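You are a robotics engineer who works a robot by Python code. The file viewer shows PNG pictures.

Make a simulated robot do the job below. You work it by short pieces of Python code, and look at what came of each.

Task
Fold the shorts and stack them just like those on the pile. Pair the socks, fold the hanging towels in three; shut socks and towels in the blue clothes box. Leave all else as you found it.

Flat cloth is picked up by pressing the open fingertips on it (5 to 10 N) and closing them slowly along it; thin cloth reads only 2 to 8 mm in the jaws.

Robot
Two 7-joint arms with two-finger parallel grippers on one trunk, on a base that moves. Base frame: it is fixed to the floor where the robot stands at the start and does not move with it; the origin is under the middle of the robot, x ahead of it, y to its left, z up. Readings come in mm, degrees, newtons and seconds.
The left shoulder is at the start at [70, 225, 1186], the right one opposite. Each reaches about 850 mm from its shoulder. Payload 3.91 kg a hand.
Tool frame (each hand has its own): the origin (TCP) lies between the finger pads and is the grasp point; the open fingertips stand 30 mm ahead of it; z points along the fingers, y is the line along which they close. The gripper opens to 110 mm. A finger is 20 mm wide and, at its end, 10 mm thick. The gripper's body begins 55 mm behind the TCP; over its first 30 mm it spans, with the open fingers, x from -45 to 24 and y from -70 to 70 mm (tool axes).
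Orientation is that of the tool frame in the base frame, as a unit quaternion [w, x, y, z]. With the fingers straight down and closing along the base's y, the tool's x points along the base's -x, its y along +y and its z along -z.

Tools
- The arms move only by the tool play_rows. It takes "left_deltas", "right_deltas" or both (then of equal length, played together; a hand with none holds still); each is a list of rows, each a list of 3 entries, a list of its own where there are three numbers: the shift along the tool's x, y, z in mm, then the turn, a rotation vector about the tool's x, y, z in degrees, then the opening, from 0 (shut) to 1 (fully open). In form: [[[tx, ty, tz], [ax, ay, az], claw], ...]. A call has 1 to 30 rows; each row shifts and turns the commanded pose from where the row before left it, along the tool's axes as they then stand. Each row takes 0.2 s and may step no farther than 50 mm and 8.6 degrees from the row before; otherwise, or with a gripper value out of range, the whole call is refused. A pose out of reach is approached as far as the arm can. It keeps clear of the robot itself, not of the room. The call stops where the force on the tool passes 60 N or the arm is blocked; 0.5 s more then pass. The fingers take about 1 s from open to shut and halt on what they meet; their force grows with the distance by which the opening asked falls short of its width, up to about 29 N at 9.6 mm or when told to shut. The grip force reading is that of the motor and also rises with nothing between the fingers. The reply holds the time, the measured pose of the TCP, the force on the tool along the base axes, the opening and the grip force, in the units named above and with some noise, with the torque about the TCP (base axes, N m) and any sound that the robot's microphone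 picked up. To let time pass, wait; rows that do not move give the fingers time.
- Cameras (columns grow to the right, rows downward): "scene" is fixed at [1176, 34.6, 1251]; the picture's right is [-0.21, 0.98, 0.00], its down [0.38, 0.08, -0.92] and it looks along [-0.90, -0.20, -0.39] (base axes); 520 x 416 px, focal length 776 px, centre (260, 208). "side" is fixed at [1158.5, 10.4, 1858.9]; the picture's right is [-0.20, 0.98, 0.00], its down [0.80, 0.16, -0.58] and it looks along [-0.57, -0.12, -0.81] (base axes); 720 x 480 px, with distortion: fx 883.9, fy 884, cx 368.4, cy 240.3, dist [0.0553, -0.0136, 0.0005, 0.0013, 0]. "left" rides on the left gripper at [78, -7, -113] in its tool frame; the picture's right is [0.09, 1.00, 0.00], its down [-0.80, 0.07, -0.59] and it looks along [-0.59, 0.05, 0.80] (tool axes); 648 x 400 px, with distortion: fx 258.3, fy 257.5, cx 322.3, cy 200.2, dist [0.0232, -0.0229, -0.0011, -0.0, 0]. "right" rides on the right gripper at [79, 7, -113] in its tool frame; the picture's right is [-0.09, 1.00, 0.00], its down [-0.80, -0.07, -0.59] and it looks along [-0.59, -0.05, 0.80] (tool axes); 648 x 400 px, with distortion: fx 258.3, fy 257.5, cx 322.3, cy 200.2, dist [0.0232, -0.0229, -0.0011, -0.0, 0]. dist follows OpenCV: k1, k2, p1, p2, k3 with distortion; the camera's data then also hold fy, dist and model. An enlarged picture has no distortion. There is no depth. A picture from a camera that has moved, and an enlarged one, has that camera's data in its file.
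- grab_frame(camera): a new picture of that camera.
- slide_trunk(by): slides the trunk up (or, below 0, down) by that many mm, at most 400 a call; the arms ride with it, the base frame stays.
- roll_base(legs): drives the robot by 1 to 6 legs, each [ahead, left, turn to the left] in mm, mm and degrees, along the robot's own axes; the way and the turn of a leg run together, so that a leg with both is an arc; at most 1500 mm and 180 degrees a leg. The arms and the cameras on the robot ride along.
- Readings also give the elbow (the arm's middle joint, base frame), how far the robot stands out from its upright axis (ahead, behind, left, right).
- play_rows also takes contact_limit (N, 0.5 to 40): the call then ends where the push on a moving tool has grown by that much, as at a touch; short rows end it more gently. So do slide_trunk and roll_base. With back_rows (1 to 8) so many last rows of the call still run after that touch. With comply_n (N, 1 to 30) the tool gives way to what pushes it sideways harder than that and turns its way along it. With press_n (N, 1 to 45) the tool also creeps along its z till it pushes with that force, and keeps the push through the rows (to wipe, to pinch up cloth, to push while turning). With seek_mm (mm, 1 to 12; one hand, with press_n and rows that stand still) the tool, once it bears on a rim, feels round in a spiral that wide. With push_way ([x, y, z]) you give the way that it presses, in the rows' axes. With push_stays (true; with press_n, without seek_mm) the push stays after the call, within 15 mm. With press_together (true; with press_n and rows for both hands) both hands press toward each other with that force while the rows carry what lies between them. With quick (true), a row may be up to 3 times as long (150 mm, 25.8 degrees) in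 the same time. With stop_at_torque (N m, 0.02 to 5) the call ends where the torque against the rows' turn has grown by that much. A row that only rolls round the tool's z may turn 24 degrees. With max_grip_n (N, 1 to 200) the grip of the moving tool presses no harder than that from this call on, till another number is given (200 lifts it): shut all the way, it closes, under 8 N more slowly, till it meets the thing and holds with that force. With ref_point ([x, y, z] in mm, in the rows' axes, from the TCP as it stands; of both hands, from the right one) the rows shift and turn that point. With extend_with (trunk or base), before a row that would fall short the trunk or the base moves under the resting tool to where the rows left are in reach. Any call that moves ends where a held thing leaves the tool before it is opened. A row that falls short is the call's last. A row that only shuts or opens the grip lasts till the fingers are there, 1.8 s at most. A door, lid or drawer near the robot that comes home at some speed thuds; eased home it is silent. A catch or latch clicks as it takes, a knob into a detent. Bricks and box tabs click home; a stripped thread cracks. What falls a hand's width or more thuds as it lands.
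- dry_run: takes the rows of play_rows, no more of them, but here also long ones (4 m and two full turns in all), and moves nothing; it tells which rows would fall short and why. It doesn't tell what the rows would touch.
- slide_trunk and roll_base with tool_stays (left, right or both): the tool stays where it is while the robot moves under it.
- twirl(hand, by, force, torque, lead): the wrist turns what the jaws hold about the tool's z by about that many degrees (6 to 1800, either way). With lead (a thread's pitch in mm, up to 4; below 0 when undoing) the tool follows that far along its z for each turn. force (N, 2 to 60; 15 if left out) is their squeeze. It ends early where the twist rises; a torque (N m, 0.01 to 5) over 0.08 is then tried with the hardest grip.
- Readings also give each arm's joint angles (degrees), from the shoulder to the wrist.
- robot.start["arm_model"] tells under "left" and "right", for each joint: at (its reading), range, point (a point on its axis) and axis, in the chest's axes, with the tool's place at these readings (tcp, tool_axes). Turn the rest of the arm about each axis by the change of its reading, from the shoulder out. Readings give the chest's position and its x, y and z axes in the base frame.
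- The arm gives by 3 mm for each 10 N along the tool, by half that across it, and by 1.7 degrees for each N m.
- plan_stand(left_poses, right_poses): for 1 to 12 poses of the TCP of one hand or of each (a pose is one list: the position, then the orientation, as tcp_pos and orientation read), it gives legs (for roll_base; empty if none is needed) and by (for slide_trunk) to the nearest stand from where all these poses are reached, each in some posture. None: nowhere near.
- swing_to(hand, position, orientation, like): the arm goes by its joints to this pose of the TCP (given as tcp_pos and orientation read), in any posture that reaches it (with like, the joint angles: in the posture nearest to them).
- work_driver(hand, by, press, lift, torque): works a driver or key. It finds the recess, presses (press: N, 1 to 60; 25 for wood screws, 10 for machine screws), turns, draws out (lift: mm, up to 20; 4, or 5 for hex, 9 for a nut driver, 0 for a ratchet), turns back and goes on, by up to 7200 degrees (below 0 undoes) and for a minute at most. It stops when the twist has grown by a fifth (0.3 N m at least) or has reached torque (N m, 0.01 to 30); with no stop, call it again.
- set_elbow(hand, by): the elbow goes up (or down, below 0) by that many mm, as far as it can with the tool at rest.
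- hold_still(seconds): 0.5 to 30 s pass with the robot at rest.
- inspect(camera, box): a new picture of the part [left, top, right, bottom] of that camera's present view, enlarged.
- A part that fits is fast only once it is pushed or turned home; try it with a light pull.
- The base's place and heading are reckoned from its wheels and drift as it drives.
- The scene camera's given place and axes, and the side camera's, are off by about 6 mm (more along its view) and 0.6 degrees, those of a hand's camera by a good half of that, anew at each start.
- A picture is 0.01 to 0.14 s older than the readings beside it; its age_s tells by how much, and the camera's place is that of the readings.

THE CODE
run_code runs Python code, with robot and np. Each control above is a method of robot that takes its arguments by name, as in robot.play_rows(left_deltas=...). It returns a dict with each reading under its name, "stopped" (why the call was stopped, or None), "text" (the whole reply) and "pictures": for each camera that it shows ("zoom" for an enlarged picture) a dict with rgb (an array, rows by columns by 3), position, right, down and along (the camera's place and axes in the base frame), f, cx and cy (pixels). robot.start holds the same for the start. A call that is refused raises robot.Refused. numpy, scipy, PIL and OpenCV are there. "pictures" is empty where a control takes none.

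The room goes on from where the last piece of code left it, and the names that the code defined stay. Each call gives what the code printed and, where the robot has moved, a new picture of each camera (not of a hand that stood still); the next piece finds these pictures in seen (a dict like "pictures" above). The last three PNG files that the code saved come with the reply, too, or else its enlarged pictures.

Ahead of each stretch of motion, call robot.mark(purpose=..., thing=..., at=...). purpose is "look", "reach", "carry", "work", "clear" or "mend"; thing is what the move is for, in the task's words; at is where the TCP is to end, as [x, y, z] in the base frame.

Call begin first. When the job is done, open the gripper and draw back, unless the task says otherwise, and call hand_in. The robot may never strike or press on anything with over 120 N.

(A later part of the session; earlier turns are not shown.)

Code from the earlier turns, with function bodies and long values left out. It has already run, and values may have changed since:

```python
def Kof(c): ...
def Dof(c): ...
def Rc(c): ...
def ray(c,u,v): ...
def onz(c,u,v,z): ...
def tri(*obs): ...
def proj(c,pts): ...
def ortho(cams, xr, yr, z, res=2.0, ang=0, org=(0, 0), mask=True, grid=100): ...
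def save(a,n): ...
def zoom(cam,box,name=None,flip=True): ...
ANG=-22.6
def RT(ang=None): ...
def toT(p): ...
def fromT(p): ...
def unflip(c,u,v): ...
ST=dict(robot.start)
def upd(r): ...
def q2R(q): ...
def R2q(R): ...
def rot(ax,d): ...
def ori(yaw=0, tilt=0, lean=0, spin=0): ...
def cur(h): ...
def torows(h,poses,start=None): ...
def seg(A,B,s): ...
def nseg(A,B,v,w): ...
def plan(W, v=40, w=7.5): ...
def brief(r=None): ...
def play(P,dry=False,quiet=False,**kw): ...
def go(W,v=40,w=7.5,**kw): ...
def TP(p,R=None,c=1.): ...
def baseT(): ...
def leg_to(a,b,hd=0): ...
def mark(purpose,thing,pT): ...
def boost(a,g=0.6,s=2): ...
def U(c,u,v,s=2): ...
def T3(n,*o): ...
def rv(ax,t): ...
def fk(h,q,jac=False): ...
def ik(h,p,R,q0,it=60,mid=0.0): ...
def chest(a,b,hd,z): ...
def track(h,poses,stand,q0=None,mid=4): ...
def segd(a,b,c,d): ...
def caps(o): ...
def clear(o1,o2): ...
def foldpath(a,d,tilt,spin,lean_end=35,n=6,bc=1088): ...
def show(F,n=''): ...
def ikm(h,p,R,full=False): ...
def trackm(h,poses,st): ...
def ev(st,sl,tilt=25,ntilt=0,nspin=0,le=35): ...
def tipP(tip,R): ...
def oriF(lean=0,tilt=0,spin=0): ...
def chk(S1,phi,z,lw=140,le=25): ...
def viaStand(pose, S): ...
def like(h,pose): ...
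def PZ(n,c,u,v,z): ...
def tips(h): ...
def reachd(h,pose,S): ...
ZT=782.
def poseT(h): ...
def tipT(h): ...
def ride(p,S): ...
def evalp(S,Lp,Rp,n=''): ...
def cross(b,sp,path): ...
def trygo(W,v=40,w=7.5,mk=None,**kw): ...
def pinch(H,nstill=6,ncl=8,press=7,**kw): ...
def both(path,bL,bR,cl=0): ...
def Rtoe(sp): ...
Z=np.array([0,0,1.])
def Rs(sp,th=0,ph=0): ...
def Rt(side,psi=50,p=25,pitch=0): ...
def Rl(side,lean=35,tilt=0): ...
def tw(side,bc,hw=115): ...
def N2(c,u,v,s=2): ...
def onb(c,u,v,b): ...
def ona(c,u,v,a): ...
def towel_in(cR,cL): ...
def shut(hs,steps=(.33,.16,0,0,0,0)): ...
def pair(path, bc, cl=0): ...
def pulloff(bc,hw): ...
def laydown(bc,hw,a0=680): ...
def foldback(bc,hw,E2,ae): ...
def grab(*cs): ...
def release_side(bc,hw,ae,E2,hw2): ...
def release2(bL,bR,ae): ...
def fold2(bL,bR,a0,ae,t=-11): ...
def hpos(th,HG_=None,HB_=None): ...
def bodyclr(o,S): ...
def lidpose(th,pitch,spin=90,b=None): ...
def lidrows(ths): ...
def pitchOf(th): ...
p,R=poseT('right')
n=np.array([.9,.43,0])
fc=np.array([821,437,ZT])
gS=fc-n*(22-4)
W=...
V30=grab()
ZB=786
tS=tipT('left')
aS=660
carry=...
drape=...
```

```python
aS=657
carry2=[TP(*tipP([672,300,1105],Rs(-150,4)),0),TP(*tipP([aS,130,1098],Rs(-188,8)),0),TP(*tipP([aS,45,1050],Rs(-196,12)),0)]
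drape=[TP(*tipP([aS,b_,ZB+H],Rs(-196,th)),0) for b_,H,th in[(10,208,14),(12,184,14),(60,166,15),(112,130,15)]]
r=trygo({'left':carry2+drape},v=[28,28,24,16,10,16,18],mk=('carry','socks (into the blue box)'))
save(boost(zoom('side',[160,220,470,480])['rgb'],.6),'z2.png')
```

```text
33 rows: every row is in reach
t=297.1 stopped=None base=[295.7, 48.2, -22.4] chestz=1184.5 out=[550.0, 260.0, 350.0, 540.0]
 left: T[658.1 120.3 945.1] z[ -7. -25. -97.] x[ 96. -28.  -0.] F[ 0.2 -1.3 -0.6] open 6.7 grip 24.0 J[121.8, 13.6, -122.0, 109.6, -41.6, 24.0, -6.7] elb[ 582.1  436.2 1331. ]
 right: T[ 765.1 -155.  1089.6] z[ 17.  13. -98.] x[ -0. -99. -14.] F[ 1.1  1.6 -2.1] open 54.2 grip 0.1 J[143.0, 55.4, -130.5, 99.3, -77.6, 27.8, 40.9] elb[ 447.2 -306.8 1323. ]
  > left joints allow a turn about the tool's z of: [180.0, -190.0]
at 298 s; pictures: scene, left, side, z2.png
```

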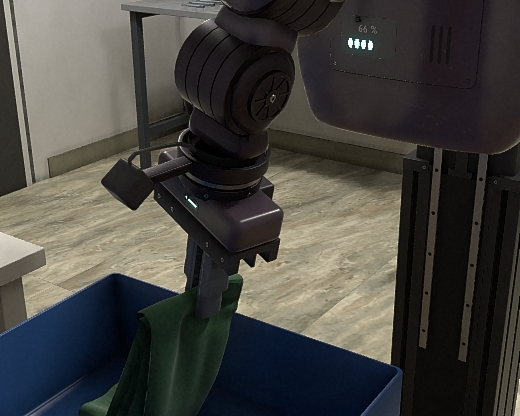

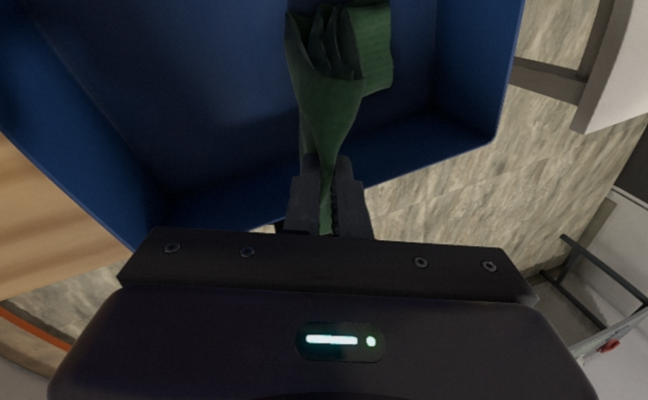

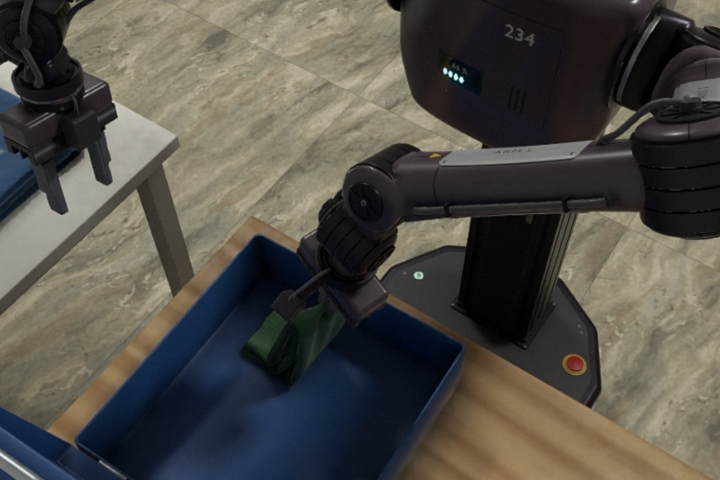

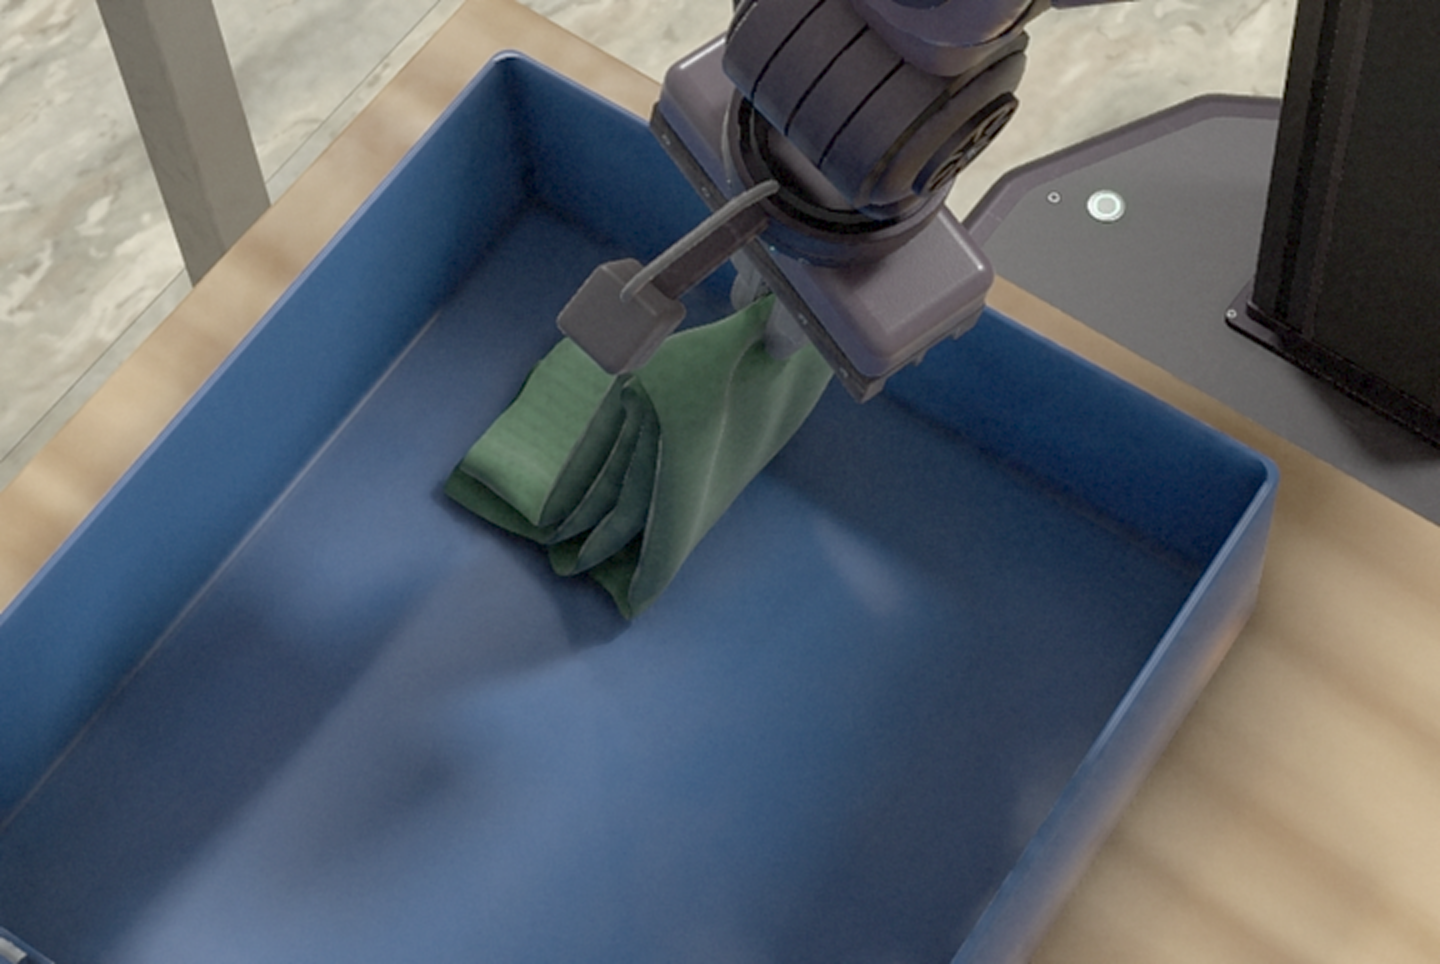

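```python
import inspect as _i
print(poseT('left'), tipT('left'), baseT())
g=grab('left','side','scene')
print(type(g), g.keys() if hasattr(g,'keys') else None)
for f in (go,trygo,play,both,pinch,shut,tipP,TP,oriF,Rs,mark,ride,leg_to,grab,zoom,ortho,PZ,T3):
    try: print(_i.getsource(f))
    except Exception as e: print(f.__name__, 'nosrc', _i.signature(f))
```

```text
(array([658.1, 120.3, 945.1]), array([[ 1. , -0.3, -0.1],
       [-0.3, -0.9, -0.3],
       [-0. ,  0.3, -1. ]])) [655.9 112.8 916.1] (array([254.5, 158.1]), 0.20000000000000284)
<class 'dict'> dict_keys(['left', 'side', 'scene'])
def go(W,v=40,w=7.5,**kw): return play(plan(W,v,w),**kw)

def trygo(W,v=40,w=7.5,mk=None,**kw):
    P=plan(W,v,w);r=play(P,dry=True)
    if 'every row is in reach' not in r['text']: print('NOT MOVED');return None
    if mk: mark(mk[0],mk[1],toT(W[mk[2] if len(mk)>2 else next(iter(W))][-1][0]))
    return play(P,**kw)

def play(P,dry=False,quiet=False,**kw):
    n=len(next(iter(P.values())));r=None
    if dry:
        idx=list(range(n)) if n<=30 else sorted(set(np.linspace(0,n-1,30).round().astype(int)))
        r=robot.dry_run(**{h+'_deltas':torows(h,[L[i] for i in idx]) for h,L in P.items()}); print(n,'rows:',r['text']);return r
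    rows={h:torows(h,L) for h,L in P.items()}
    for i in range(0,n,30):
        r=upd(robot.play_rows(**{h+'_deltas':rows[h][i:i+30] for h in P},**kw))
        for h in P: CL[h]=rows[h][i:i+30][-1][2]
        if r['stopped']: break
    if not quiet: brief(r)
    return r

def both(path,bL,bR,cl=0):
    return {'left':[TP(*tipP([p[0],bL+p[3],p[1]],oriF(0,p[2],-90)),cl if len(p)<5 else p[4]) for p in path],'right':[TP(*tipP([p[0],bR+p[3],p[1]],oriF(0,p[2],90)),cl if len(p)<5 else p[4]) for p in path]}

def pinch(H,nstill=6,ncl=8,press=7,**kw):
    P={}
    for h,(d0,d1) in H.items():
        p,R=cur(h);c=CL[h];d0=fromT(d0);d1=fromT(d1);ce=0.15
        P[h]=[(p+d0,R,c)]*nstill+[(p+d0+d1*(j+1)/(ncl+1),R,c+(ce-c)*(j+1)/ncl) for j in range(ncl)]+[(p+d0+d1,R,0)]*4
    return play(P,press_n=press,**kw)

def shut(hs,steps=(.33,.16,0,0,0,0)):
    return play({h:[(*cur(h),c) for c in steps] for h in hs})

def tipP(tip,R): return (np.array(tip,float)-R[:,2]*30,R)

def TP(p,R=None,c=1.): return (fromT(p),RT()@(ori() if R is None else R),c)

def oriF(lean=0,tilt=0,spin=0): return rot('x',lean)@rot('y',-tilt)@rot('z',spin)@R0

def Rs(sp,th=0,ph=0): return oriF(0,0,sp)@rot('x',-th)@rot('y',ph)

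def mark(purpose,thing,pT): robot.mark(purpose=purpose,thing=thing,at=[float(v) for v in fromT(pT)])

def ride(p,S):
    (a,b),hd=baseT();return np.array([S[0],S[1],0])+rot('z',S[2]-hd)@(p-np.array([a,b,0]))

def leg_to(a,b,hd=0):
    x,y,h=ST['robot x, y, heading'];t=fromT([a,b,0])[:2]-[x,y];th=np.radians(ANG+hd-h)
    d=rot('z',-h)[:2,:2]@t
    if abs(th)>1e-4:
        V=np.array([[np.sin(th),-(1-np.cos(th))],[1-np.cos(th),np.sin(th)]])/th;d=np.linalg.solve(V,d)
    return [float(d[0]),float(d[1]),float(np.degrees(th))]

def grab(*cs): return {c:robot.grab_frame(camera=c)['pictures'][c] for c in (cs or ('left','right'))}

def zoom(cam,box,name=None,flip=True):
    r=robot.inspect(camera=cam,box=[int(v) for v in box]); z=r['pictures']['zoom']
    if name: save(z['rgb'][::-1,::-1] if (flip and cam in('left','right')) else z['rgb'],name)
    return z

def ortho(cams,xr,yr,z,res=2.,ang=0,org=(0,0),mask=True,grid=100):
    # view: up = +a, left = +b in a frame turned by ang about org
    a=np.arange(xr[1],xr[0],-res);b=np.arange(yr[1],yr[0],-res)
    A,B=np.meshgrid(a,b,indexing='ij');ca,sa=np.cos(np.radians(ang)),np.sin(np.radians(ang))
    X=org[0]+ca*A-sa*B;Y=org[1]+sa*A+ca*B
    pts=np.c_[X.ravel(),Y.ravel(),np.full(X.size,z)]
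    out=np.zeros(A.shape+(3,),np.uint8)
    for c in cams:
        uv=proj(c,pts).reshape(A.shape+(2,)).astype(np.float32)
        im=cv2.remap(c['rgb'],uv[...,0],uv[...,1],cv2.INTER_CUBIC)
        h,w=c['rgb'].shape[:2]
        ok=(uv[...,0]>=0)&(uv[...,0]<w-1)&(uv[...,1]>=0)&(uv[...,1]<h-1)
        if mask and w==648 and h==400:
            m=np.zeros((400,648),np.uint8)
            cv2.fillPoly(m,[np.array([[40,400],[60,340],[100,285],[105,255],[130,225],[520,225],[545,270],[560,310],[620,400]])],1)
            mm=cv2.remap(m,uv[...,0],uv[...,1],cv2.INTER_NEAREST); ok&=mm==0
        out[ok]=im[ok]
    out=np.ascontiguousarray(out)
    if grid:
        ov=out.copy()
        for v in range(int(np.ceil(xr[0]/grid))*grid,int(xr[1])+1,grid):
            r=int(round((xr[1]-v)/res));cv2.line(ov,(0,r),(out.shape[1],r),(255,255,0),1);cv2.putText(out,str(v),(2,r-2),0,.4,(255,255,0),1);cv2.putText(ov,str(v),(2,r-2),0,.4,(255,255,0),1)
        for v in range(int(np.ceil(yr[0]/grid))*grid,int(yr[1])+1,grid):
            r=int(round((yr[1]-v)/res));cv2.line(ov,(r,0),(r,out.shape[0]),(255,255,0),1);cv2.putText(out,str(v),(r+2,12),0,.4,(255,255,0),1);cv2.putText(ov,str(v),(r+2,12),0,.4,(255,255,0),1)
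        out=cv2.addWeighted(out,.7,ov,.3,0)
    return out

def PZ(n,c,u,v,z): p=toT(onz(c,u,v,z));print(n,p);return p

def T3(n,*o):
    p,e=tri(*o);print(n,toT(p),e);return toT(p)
at 298 s; pictures: none, as the robot has not moved
```

```python
save(g['left']['rgb'],'l')
save(g['side']['rgb'],'side')
save(g['scene']['rgb'],'scene')
print(ST.keys())
```

```text
Traceback (most recent call last):
  File "code117", line 1, in <module>
    save(g['left']['rgb'],'l')
    ~~~~^^^^^^^^^^^^^^^^^^^^^^
  File "code3", line 31, in save
    def save(a,n): Image.fromarray(np.ascontiguousarray(a)).save(n)
                   ~~~~~~~~~~~~~~~~~~~~~~~~~~~~~~~~~~~~~~~~~~~~~^^^
ValueError: unknown file extension:
at 298 s; pictures: none, as the robot has not moved
```

```python
save(g['left']['rgb'],'l.png')
save(g['side']['rgb'],'side.png')
save(g['scene']['rgb'],'scene.png')
print(ST.keys())
```

```text
dict_keys(['stopped', 'text', 'clock', 'left_tcp_pos', 'left_orientation', 'left_wrist_force', 'left_wrist_torque', 'left_opening', 'left_grip_force', 'left_joint angles', 'left_elbow', 'right_tcp_pos', 'right_orientation', 'right_wrist_force', 'right_wrist_torque', 'right_opening', 'right_grip_force', 'right_joint angles', 'right_elbow', 'trunk travel left (down, up)', 'robot x, y, heading', 'stands out', 'chest position', 'chest axes', 'pictures', 'arm_model', 'left hand out of reach, approached as far as the arm can', "left joints allow a turn about the tool's z of", "right joints allow a turn about the tool's z of", 'right hand out of reach, approached as far as the arm can', 'cut short', 'left_mean force', 'right_mean force', 'stopped in row 7 (right hand)', 'stopped in row 11 (right hand)'])
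at 298 s; pictures: l.png, side.png, scene.png
```

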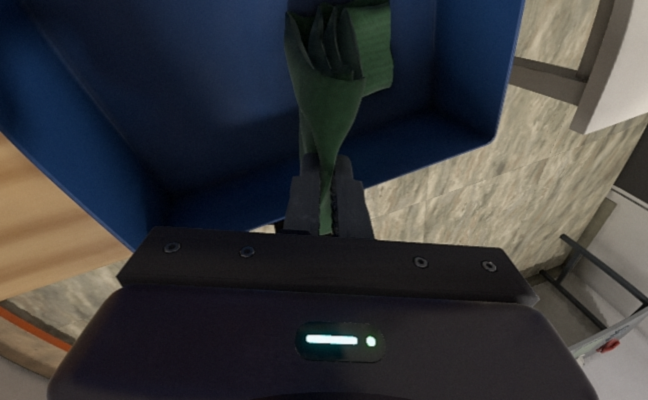

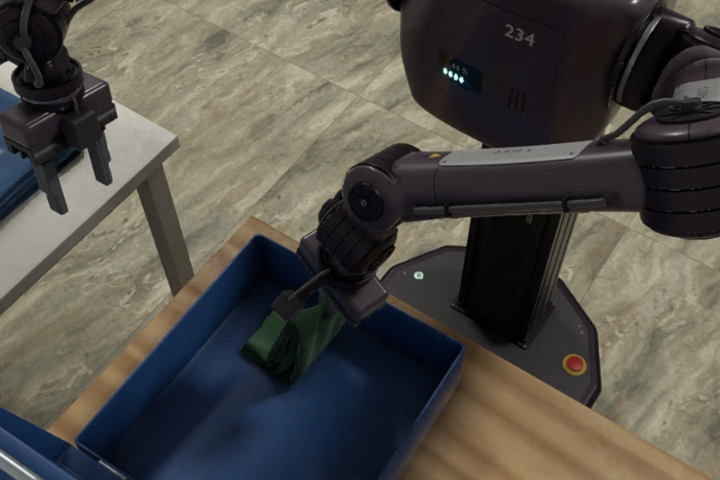

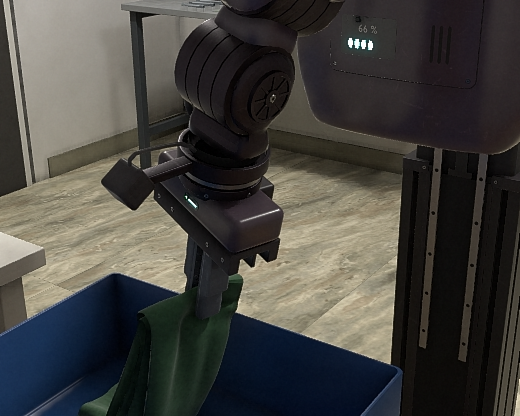

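```python
W={'left':[TP(*tipP([654,160,ZB+80],Rs(-196,15)),0),TP(*tipP([652,186,ZB+47],Rs(-196,14)),0)]}
r=trygo(W,v=18,w=5,mk=('carry','pair of socks'))
print(tipT('left'))
```

```text
7 rows: every row is in reach
t=299.7 stopped=None base=[295.7, 48.2, -22.4] chestz=1184.5 out=[560.0, 260.0, 400.0, 540.0]
 left: T[654.4 193.8 863. ] z[ -7. -23. -97.] x[ 96. -27.  -0.] F[-0.4  0.5  0. ] open 6.7 grip 24.0 J[111.1, 23.7, -127.5, 113.0, -43.4, 12.0, -18.8] elb[ 591.9  487.9 1275. ]
 right: T[ 765.3 -154.8 1089.6] z[ 17.  13. -98.] x[ -0. -99. -14.] F[-0.1  2.1 -1.1] open 54.2 grip 0.0 J[143.0, 55.4, -130.5, 99.3, -77.7, 27.8, 40.8] elb[ 447.2 -306.8 1323. ]
  > left joints allow a turn about the tool's z of: [160.0, -200.0]
[652.3 186.8 833.9]
at 300 s; pictures: scene, left, side
```

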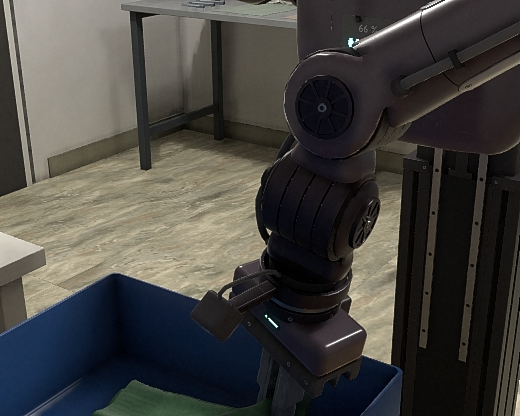

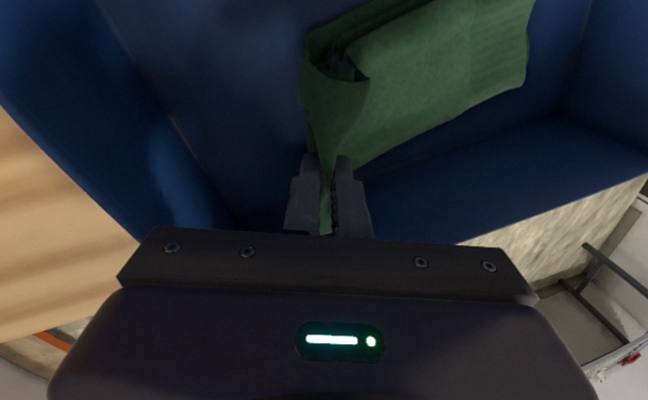

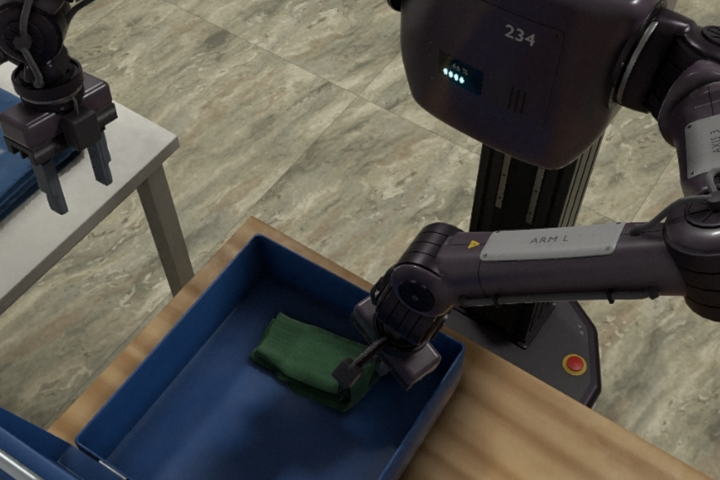

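```python
W={'left':[TP(*tipP([652,192,ZB+43],Rs(-196,10)),0.12),TP(*tipP([650,200,ZB+40],Rs(-196,5)),0.3),TP(*tipP([648,212,ZB+42],Rs(-196,0)),0.36),TP(*tipP([646,226,ZB+62],Rs(-196,0)),0.36),TP(*tipP([648,228,ZB+110],Rs(-196,0)),0.36),TP(*tipP([665,235,ZB+190],Rs(-190,0)),0.4)]}
r=trygo(W,v=16,w=4,mk=('clear','pair of socks'))
print(tipT('left'))
```

```text
17 rows: every row is in reach
t=303.8 stopped=None base=[295.7, 48.2, -22.4] chestz=1184.5 out=[550.0, 260.0, 400.0, 540.0]
 left: T[ 664.   234.6 1006.2] z[   0.   -0. -100.] x[ 98. -18.   0.] F[0.5 0.3 0.2] open 42.3 grip 0.0 J[132.1, 24.3, -119.8, 116.9, -63.1, 28.7, -10.6] elb[ 540.1  490.2 1366. ]
 right: T[ 764.9 -155.2 1089.5] z[ 17.  13. -98.] x[ -0. -99. -14.] F[ 0.3  1.1 -1.3] open 54.2 grip 0.1 J[142.9, 55.4, -130.5, 99.3, -77.6, 27.8, 40.8] elb[ 447.2 -306.8 1323. ]
  > left joints allow a turn about the tool's z of: [170.0, -180.0]
[664.1 234.5 976.2]
at 304 s; pictures: scene, left, side
```

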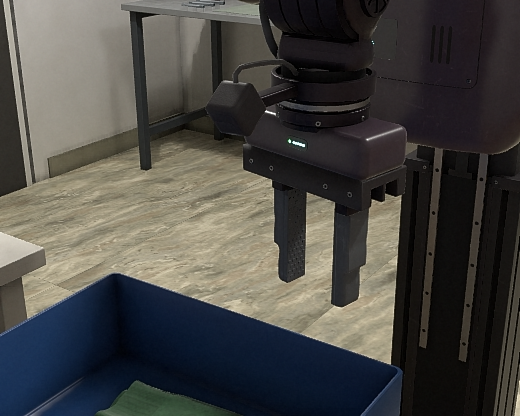

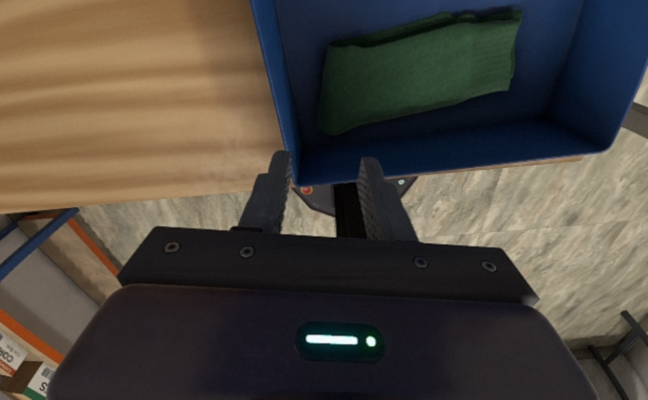

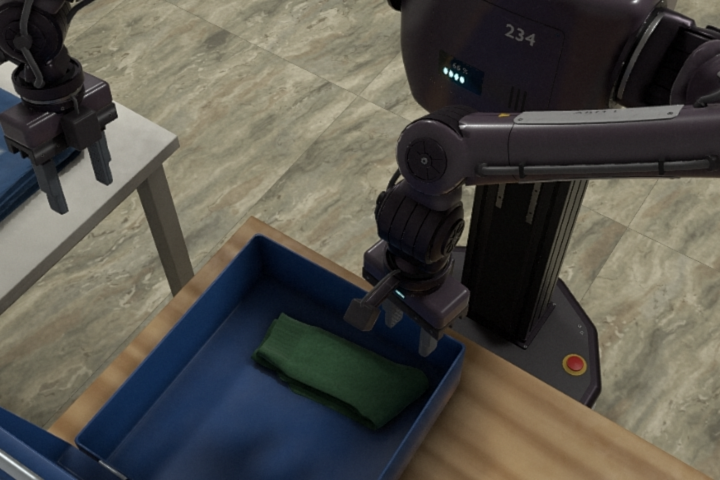

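```python
g=grab('left','right','side')
o1=ortho([g['left']],(560,1000),(-100,340),ZB+10,res=0.8,ang=ANG,grid=50)
o2=ortho([g['side']],(600,1040),(-80,360),ZB+10,res=0.8,ang=ANG,grid=50)
save(np.hstack([boost(o1,1.5,1),boost(o2,1.5,1)]) if False else np.hstack([o1,o2]),'o.png')
save(g['right']['rgb'],'r.png')
```

```text
at 304 s; pictures: o.png, r.png
```

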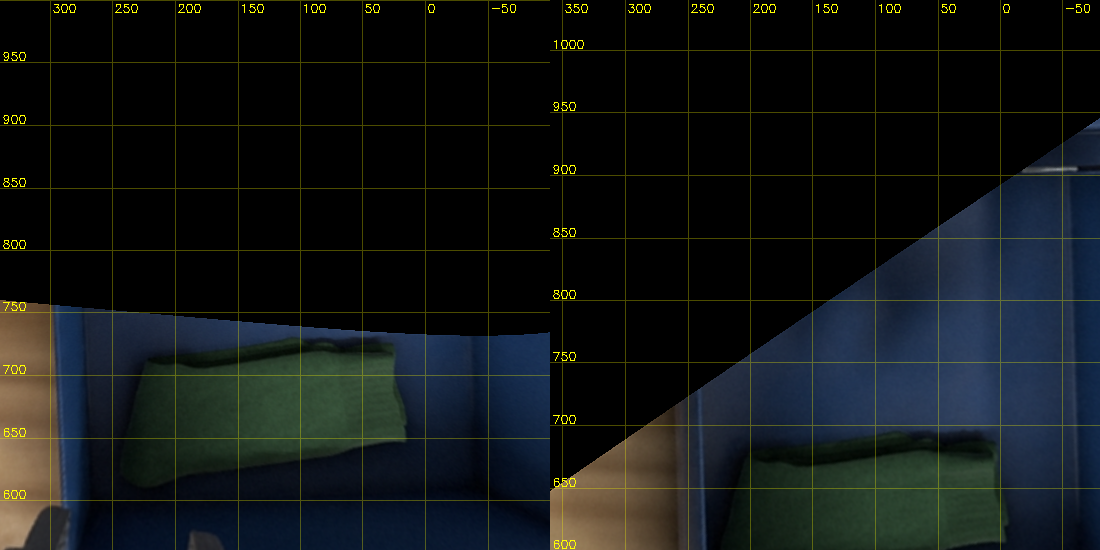

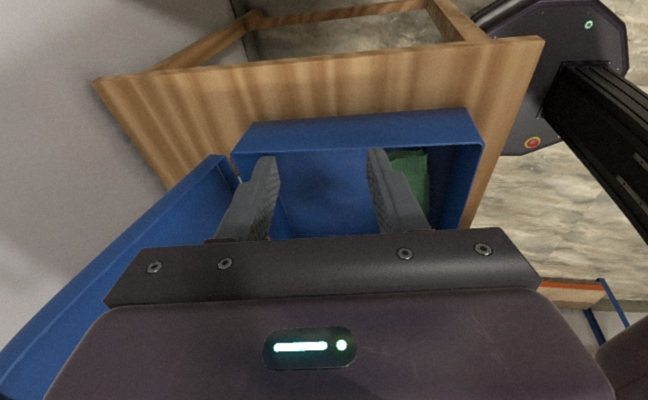

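```python
import linecache
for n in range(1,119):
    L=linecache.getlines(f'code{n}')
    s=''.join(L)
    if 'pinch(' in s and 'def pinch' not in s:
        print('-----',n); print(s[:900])
```

```text
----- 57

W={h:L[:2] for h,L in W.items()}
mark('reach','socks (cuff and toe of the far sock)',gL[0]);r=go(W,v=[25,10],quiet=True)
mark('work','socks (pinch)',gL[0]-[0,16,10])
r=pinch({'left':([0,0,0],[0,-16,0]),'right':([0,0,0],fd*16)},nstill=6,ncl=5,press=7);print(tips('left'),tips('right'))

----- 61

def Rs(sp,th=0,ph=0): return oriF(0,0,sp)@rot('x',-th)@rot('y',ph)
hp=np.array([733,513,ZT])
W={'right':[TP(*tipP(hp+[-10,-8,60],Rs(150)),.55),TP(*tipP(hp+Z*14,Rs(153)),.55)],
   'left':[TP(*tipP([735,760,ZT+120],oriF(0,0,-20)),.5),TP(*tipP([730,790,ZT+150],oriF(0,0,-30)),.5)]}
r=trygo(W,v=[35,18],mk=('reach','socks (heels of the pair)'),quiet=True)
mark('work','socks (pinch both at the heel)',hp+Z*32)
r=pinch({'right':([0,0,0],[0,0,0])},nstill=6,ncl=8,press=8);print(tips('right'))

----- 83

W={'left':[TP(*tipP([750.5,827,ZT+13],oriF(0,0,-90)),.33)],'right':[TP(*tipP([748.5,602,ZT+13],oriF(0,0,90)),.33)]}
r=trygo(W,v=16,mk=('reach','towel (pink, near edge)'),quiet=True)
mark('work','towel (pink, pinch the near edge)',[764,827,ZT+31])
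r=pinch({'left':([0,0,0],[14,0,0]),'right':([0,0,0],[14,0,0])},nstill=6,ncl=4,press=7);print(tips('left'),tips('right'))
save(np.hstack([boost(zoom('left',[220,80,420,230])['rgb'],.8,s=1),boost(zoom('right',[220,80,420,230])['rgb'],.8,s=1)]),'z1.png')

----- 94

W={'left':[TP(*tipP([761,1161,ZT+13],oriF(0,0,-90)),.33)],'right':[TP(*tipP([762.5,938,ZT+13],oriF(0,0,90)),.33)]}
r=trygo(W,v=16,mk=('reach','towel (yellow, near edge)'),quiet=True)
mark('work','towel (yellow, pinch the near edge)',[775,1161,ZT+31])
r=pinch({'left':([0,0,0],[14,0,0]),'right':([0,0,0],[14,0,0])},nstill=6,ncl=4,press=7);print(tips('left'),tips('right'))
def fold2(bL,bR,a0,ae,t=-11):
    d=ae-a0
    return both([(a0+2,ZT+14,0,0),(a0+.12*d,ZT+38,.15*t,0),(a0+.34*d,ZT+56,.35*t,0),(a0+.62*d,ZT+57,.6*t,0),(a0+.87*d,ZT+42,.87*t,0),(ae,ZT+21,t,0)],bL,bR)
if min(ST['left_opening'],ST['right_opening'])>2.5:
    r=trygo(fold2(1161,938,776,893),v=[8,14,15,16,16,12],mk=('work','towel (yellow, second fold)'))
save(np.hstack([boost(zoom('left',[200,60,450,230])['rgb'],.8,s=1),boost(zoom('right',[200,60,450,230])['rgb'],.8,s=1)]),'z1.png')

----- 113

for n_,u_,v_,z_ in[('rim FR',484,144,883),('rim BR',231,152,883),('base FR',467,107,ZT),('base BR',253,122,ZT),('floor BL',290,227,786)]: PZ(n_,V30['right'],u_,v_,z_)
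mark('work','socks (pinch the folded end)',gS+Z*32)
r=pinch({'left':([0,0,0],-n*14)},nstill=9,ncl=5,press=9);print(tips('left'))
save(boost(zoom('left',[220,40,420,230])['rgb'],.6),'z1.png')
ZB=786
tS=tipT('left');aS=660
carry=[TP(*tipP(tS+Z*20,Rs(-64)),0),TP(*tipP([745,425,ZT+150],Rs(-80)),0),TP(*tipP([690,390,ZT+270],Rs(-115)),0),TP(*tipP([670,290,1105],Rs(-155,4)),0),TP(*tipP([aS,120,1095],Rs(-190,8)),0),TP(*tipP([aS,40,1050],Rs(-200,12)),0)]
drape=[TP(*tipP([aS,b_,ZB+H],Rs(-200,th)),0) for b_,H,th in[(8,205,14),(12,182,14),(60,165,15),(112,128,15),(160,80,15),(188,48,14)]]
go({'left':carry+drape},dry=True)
at 304 s; pictures: none, as the robot has not moved
```

```python
def ends(a,bc,half,z,tilt=0,lean=0,cl=0,yaw=0):
    # both hands, closing along b, camera toward the robot; lean>0: fingers point inward
    d=rot('z',yaw)@np.array([0,1.,0]);c=np.array([a,bc,z],float)
    return (tipP(c+d*half,rot('z',yaw)@oriF(-lean,tilt,0)),tipP(c-d*half,rot('z',yaw)@oriF(lean,tilt,0)),cl)
def WW(E): return {'left':[TP(*e[0],e[2]) for e in E],'right':[TP(*e[1],e[2]) for e in E]}
E=[ends(893,713,121,ZT+110),ends(893,713,121,ZT+5),ends(893,713,105,ZT+5),ends(880,713,100,ZT+100),ends(840,713,100,ZT+200,8)]
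evalp((300,713,0),[e[0] for e in E],[e[1] for e in E],'pick')
for aa in(892,784):
    E=[ends(815,120,100,ZT+200,8),ends(aa,120,100,ZB+100,8),ends(aa,120,100,ZB+22,8),ends(aa,120,125,ZB+25,8),ends(aa-10,120,125,ZB+150,8)]
    evalp((275,120,0),[e[0] for e in E],[e[1] for e in E],'box')
print(leg_to(300,713,0))
```

```text
Traceback (most recent call last):
  File "code124", line 7, in <module>
    evalp((300,713,0),[e[0] for e in E],[e[1] for e in E],'pick')
    ~~~~~^^^^^^^^^^^^^^^^^^^^^^^^^^^^^^^^^^^^^^^^^^^^^^^^^^^^^^^^
  File "code38", line 3, in evalp
    N=trackm('left',Lp,S);F=trackm('right',Rp,S)
  File "code19", line 4, in trackm
    c,Rr=chest(*st);p,R=poses[0];q0=ikm(h,Rr.T@(np.array(p)-c),Rr.T@R)[1];return track(h,poses,st,q0)
         ~~~~~^^^^^
TypeError: chest() missing 1 required positional argument: 'z'
at 304 s; pictures: none, as the robot has not moved
```

```python
E=[ends(893,713,121,ZT+110),ends(893,713,121,ZT+5),ends(893,713,105,ZT+5),ends(880,713,100,ZT+100),ends(840,713,100,ZT+200,8)]
N,F=evalp((300,713,0,1185),[e[0] for e in E],[e[1] for e in E],'pick')
for aa in(892,784):
    E=[ends(815,120,100,ZT+200,8),ends(aa,120,100,ZB+100,8),ends(aa,120,100,ZB+22,8),ends(aa,120,125,ZB+25,8),ends(aa-10,120,125,ZB+150,8)]
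    evalp((275,120,0,1185),[e[0] for e in E],[e[1] for e in E],'box')
print(leg_to(300,713,0))
```

```text
pick [ 300  713    0 1185] L e 0 m 3 d 566 elb b 1046 | R e 0 m 3 d 566 clr 34
box [ 275  120    0 1185] L e 0 m 6 d 556 elb b 445 | R e 0 m 6 d 555 clr 34
box [ 275  120    0 1185] L e 0 m 5 d 458 elb b 494 | R e 0 m 5 d 457 clr 34
[46.49814948219046, 554.7851127739764, -0.20000000000000284]
at 304 s; pictures: none, as the robot has not moved
```

```python
print([ (j['range']) for j in robot.start['arm_model']['left']['joints']] if 'joints' in robot.start['arm_model']['left'] else robot.start['arm_model']['left'].keys())
for o in N: print(np.round(o['q']),round(o['m']))
mark('reach','towel (pink)',[885,713,ZT+140])
r=upd(robot.roll_base(legs=[leg_to(298,713,0)]));brief(r);print(baseT())
```

```text
dict_keys(['at', 'range', 'point', 'axis', 'slides', 'tcp', 'tool_axes'])
[ 105.   13. -120.   65.  -72.   25.  142.] 12
[  91.   12. -119.   57.  -66.   16.  139.] 18
[  89.   10. -114.   54.  -69.   13.  137.] 15
[  99.   14. -110.   65.  -78.   15.  141.] 6
[ 112.   24. -106.   90.  -81.   13.  154.] 3
t=307.5 stopped=None base=[563.1, 547.6, -22.8] chestz=1184.5 out=[550.0, 260.0, 400.0, 540.0]
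 left: T[ 717.   799.2 1005.9] z[   0.   -0. -100.] x[ 98. -18.   0.] F[ 0.4 -1.5  0.5] open 42.3 grip 0.1 J[132.1, 24.3, -119.9, 116.9, -63.1, 28.7, -10.7] elb[ 594.4 1054.4 1365. ]
 right: T[ 816.   409.2 1089.8] z[ 18.  13. -98.] x[ -1. -99. -14.] F[ 0.1  0.7 -1.5] open 54.2 grip 0.1 J[142.9, 55.3, -130.5, 99.3, -77.6, 27.8, 40.8] elb[ 497.6  259.1 1323. ]
(array([309.4, 721.9]), -0.1999999999999993)
at 307 s; pictures: scene, right, left, side
```

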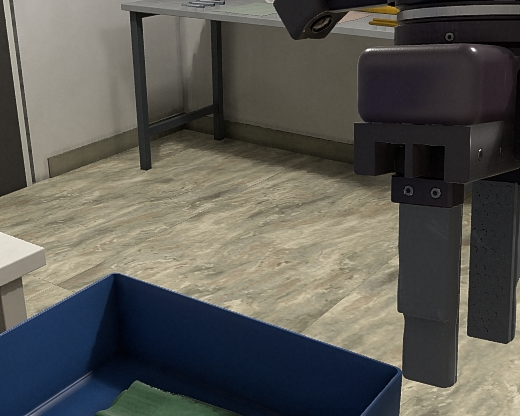

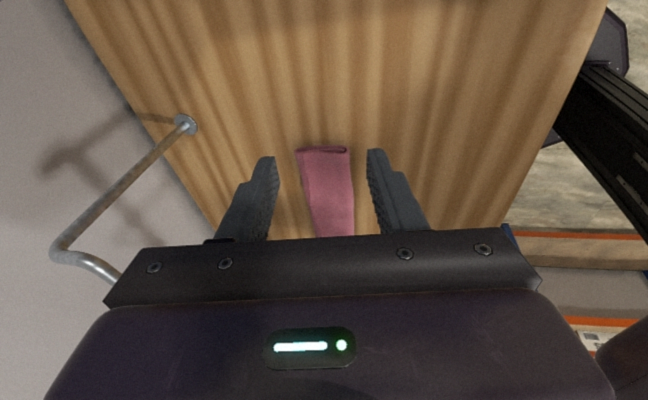

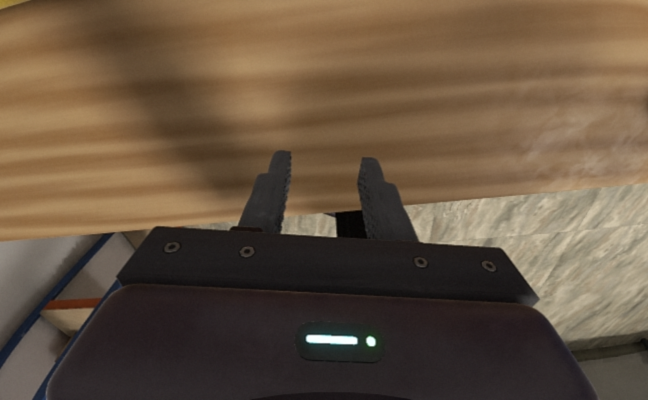

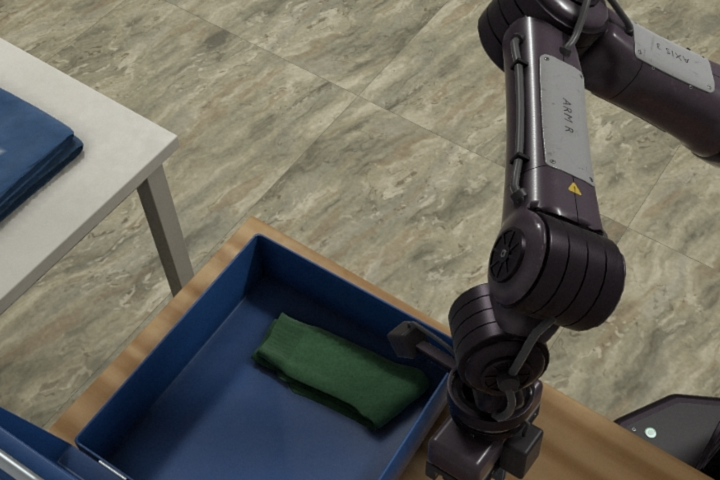

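```python
print(robot.start['arm_model']['left']['range'])
c=seen['right']
for n_,u_,v_ in[('far',297,149),('near',349,149),('far2',317,235),('near2',353,235)]: PZ(n_,c,u_,v_,ZT+8)
z=zoom('right',[270,120,390,240]);save(boost(z['rgb'],.8,1),'z1.png')
E=[ends(893,716,125,ZT+110,0,0,.4),ends(893,716,121,ZT+5,0,0,.4)]
pL,RL=poseT('left');pR,RR=poseT('right')
W={'left':[TP(*tipP([800,850,960],oriF(0,0,-95)),.4),TP(*E[0][0],.4),TP(*E[1][0],.4)],'right':[TP(*tipP([850,500,985],oriF(4,5,48)),.45),TP(*E[0][1],.4),TP(*E[1][1],.4)]}
go(W,dry=True)
```

```text
[[-66.0, 170.0], [-23.0, 147.0], [-147.0, 147.0], [2.0, 144.0], [-84.0, 84.0], [-115.0, 115.0], [-172.0, 172.0]]
far [934. 580. 790.]
near [836.1 581.4 790. ]
far2 [931.3 842.5 790. ]
near2 [838.2 834.5 790. ]
29 rows: every row is in reach
at 307 s; pictures: scene, side, z1.png
```

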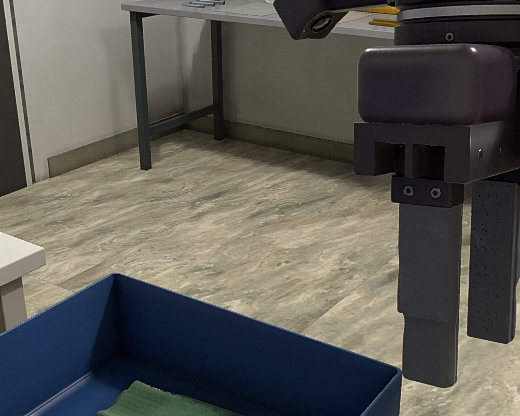

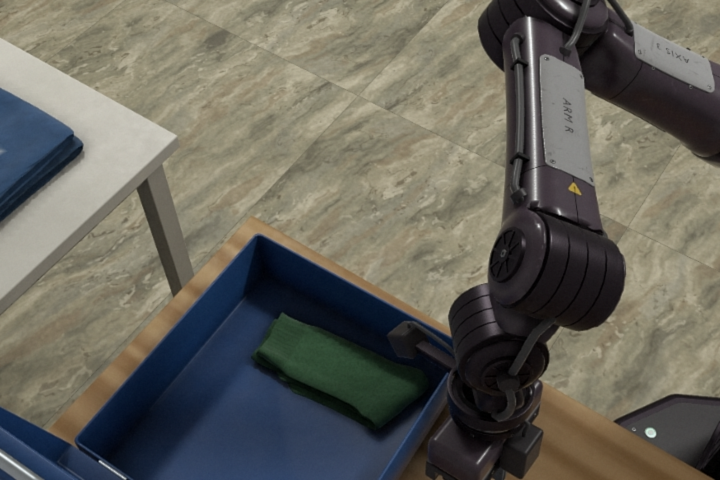

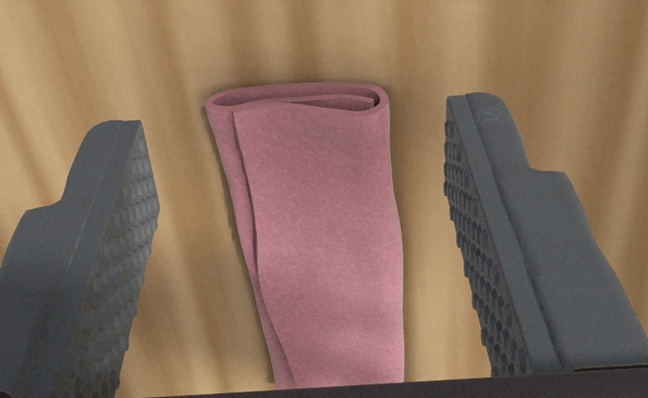

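```python
E=[ends(885,719,123,ZT+90,0,0,.4)]
W={'left':[TP(*tipP([800,835,945],oriF(0,0,-95)),.4),TP(*E[0][0],.4)],'right':[TP(*tipP([862,510,975],oriF(4,5,46)),.45),TP(*E[0][1],.4)]}
r=trygo(W,v=40,w=8.3,mk=('reach','towel (pink, its two ends)'))
g=grab()
save(np.hstack([ortho([g['left']],(800,980),(760,920),ZT+8,.3,ang=ANG,grid=20),ortho([g['right']],(800,980),(520,680),ZT+8,.3,ang=ANG,grid=20)]),'o.png')
```

```text
24 rows: every row is in reach
t=313.4 stopped=None base=[563.2, 547.7, -22.8] chestz=1183.9 out=[630.0, 260.0, 380.0, 380.0]
 left: T[885.5 841.4 901.9] z[  -0.   -0. -100.] x[-100.    0.    0.] F[ 0.3 -0.2 -0.3] open 42.3 grip 0.1 J[101.6, 18.4, -113.7, 71.4, -74.3, 16.7, 143.1] elb[ 665.8 1023.5 1235. ]
 right: T[885.  596.8 901.9] z[  -1.    0. -100.] x[-100.   -1.    1.] F[-0.1  1.2 -1.3] open 45.2 grip 0.2 J[103.6, 18.1, -117.3, 72.3, -71.8, 19.2, 143.7] elb[ 662.1  420.8 1244. ]
  > left joints allow a turn about the tool's z of: [330.0, -30.0]
  > right joints allow a turn about the tool's z of: [30.0, -330.0]
at 313 s; pictures: scene, right, left, side, o.png
```

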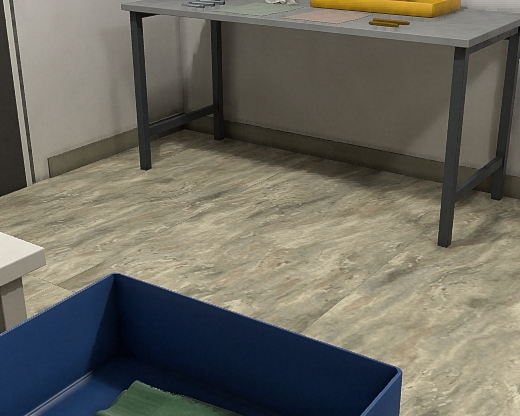

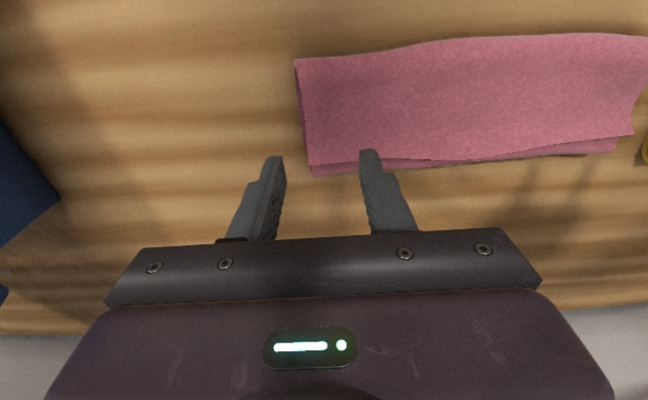

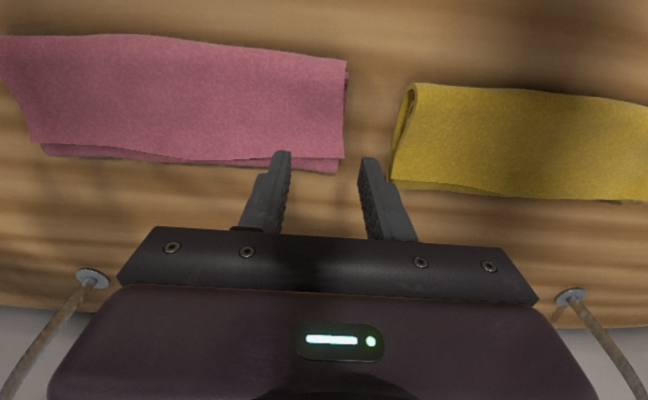

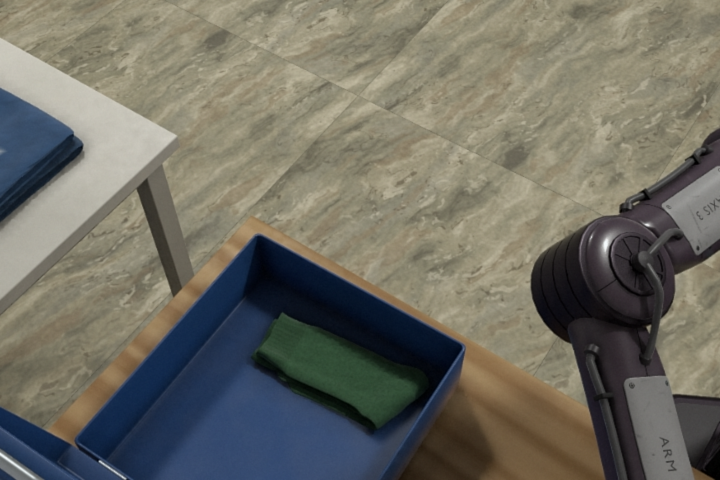

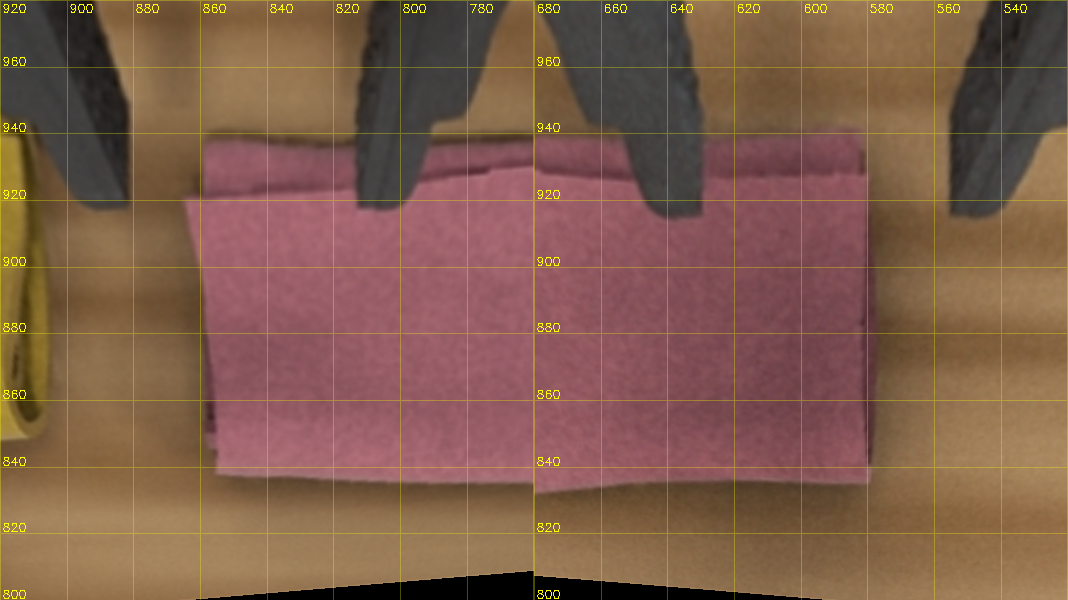

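```python
W={'left':[TP(*tipP([886,842,ZT+45],oriF(-3,0,0)),.4),TP(*tipP([886,842,ZT+19],oriF(-4,0,0)),.4)],'right':[TP(*tipP([887,596.5,ZT+45],oriF(3,0,0)),.4),TP(*tipP([887,596.5,ZT+19],oriF(4,0,0)),.4)]}
r=trygo(W,v=[24,13],mk=('reach','towel (pink, its two ends)'),quiet=True)
mark('work','towel (pink, pinch both ends)',[886,828,ZT+34])
r=pinch({'left':([0,0,0],[0,-14,0]),'right':([0,0,0],[0,14,0])},nstill=8,ncl=5,press=9);print(tips('left'),tips('right'))
save(np.hstack([boost(zoom('left',[200,50,440,230])['rgb'],.8,s=1),boost(zoom('right',[200,50,440,230])['rgb'],.8,s=1)]),'z1.png')
```

```text
5 rows: every row is in reach
t=318.6 stopped=None base=[563.2, 547.7, -22.8] chestz=1183.6 out=[630.0, 260.0, 380.0, 380.0]
 left: T[886.6 828.2 818.4] z[   1.   -7. -100.] x[-100.   -0.   -1.] F[-1.3  0.3 10.2] open 9.9 grip 28.1 J[91.9, 16.9, -115.3, 66.4, -64.2, 13.4, 142.3] elb[ 672.  1016.3 1185. ]
 right: T[887.6 610.8 816.8] z[   1.    7. -100.] x[-100.    0.   -1.] F[-0.1  0.3  9.9] open 9.0 grip 29.4 J[92.5, 16.8, -116.9, 66.4, -62.9, 14.4, 142.4] elb[ 669.7  426.1 1187. ]
  > left joints allow a turn about the tool's z of: [330.0, -40.0]
  > right joints allow a turn about the tool's z of: [40.0, -330.0]
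[array([886.8, 821.2, 788.8]), array([886.8, 831.1, 788.1])] [array([887.9, 608.5, 786.6]), array([887.9, 617.4, 787.2])]
at 319 s; pictures: scene, right, left, side, z1.png
```

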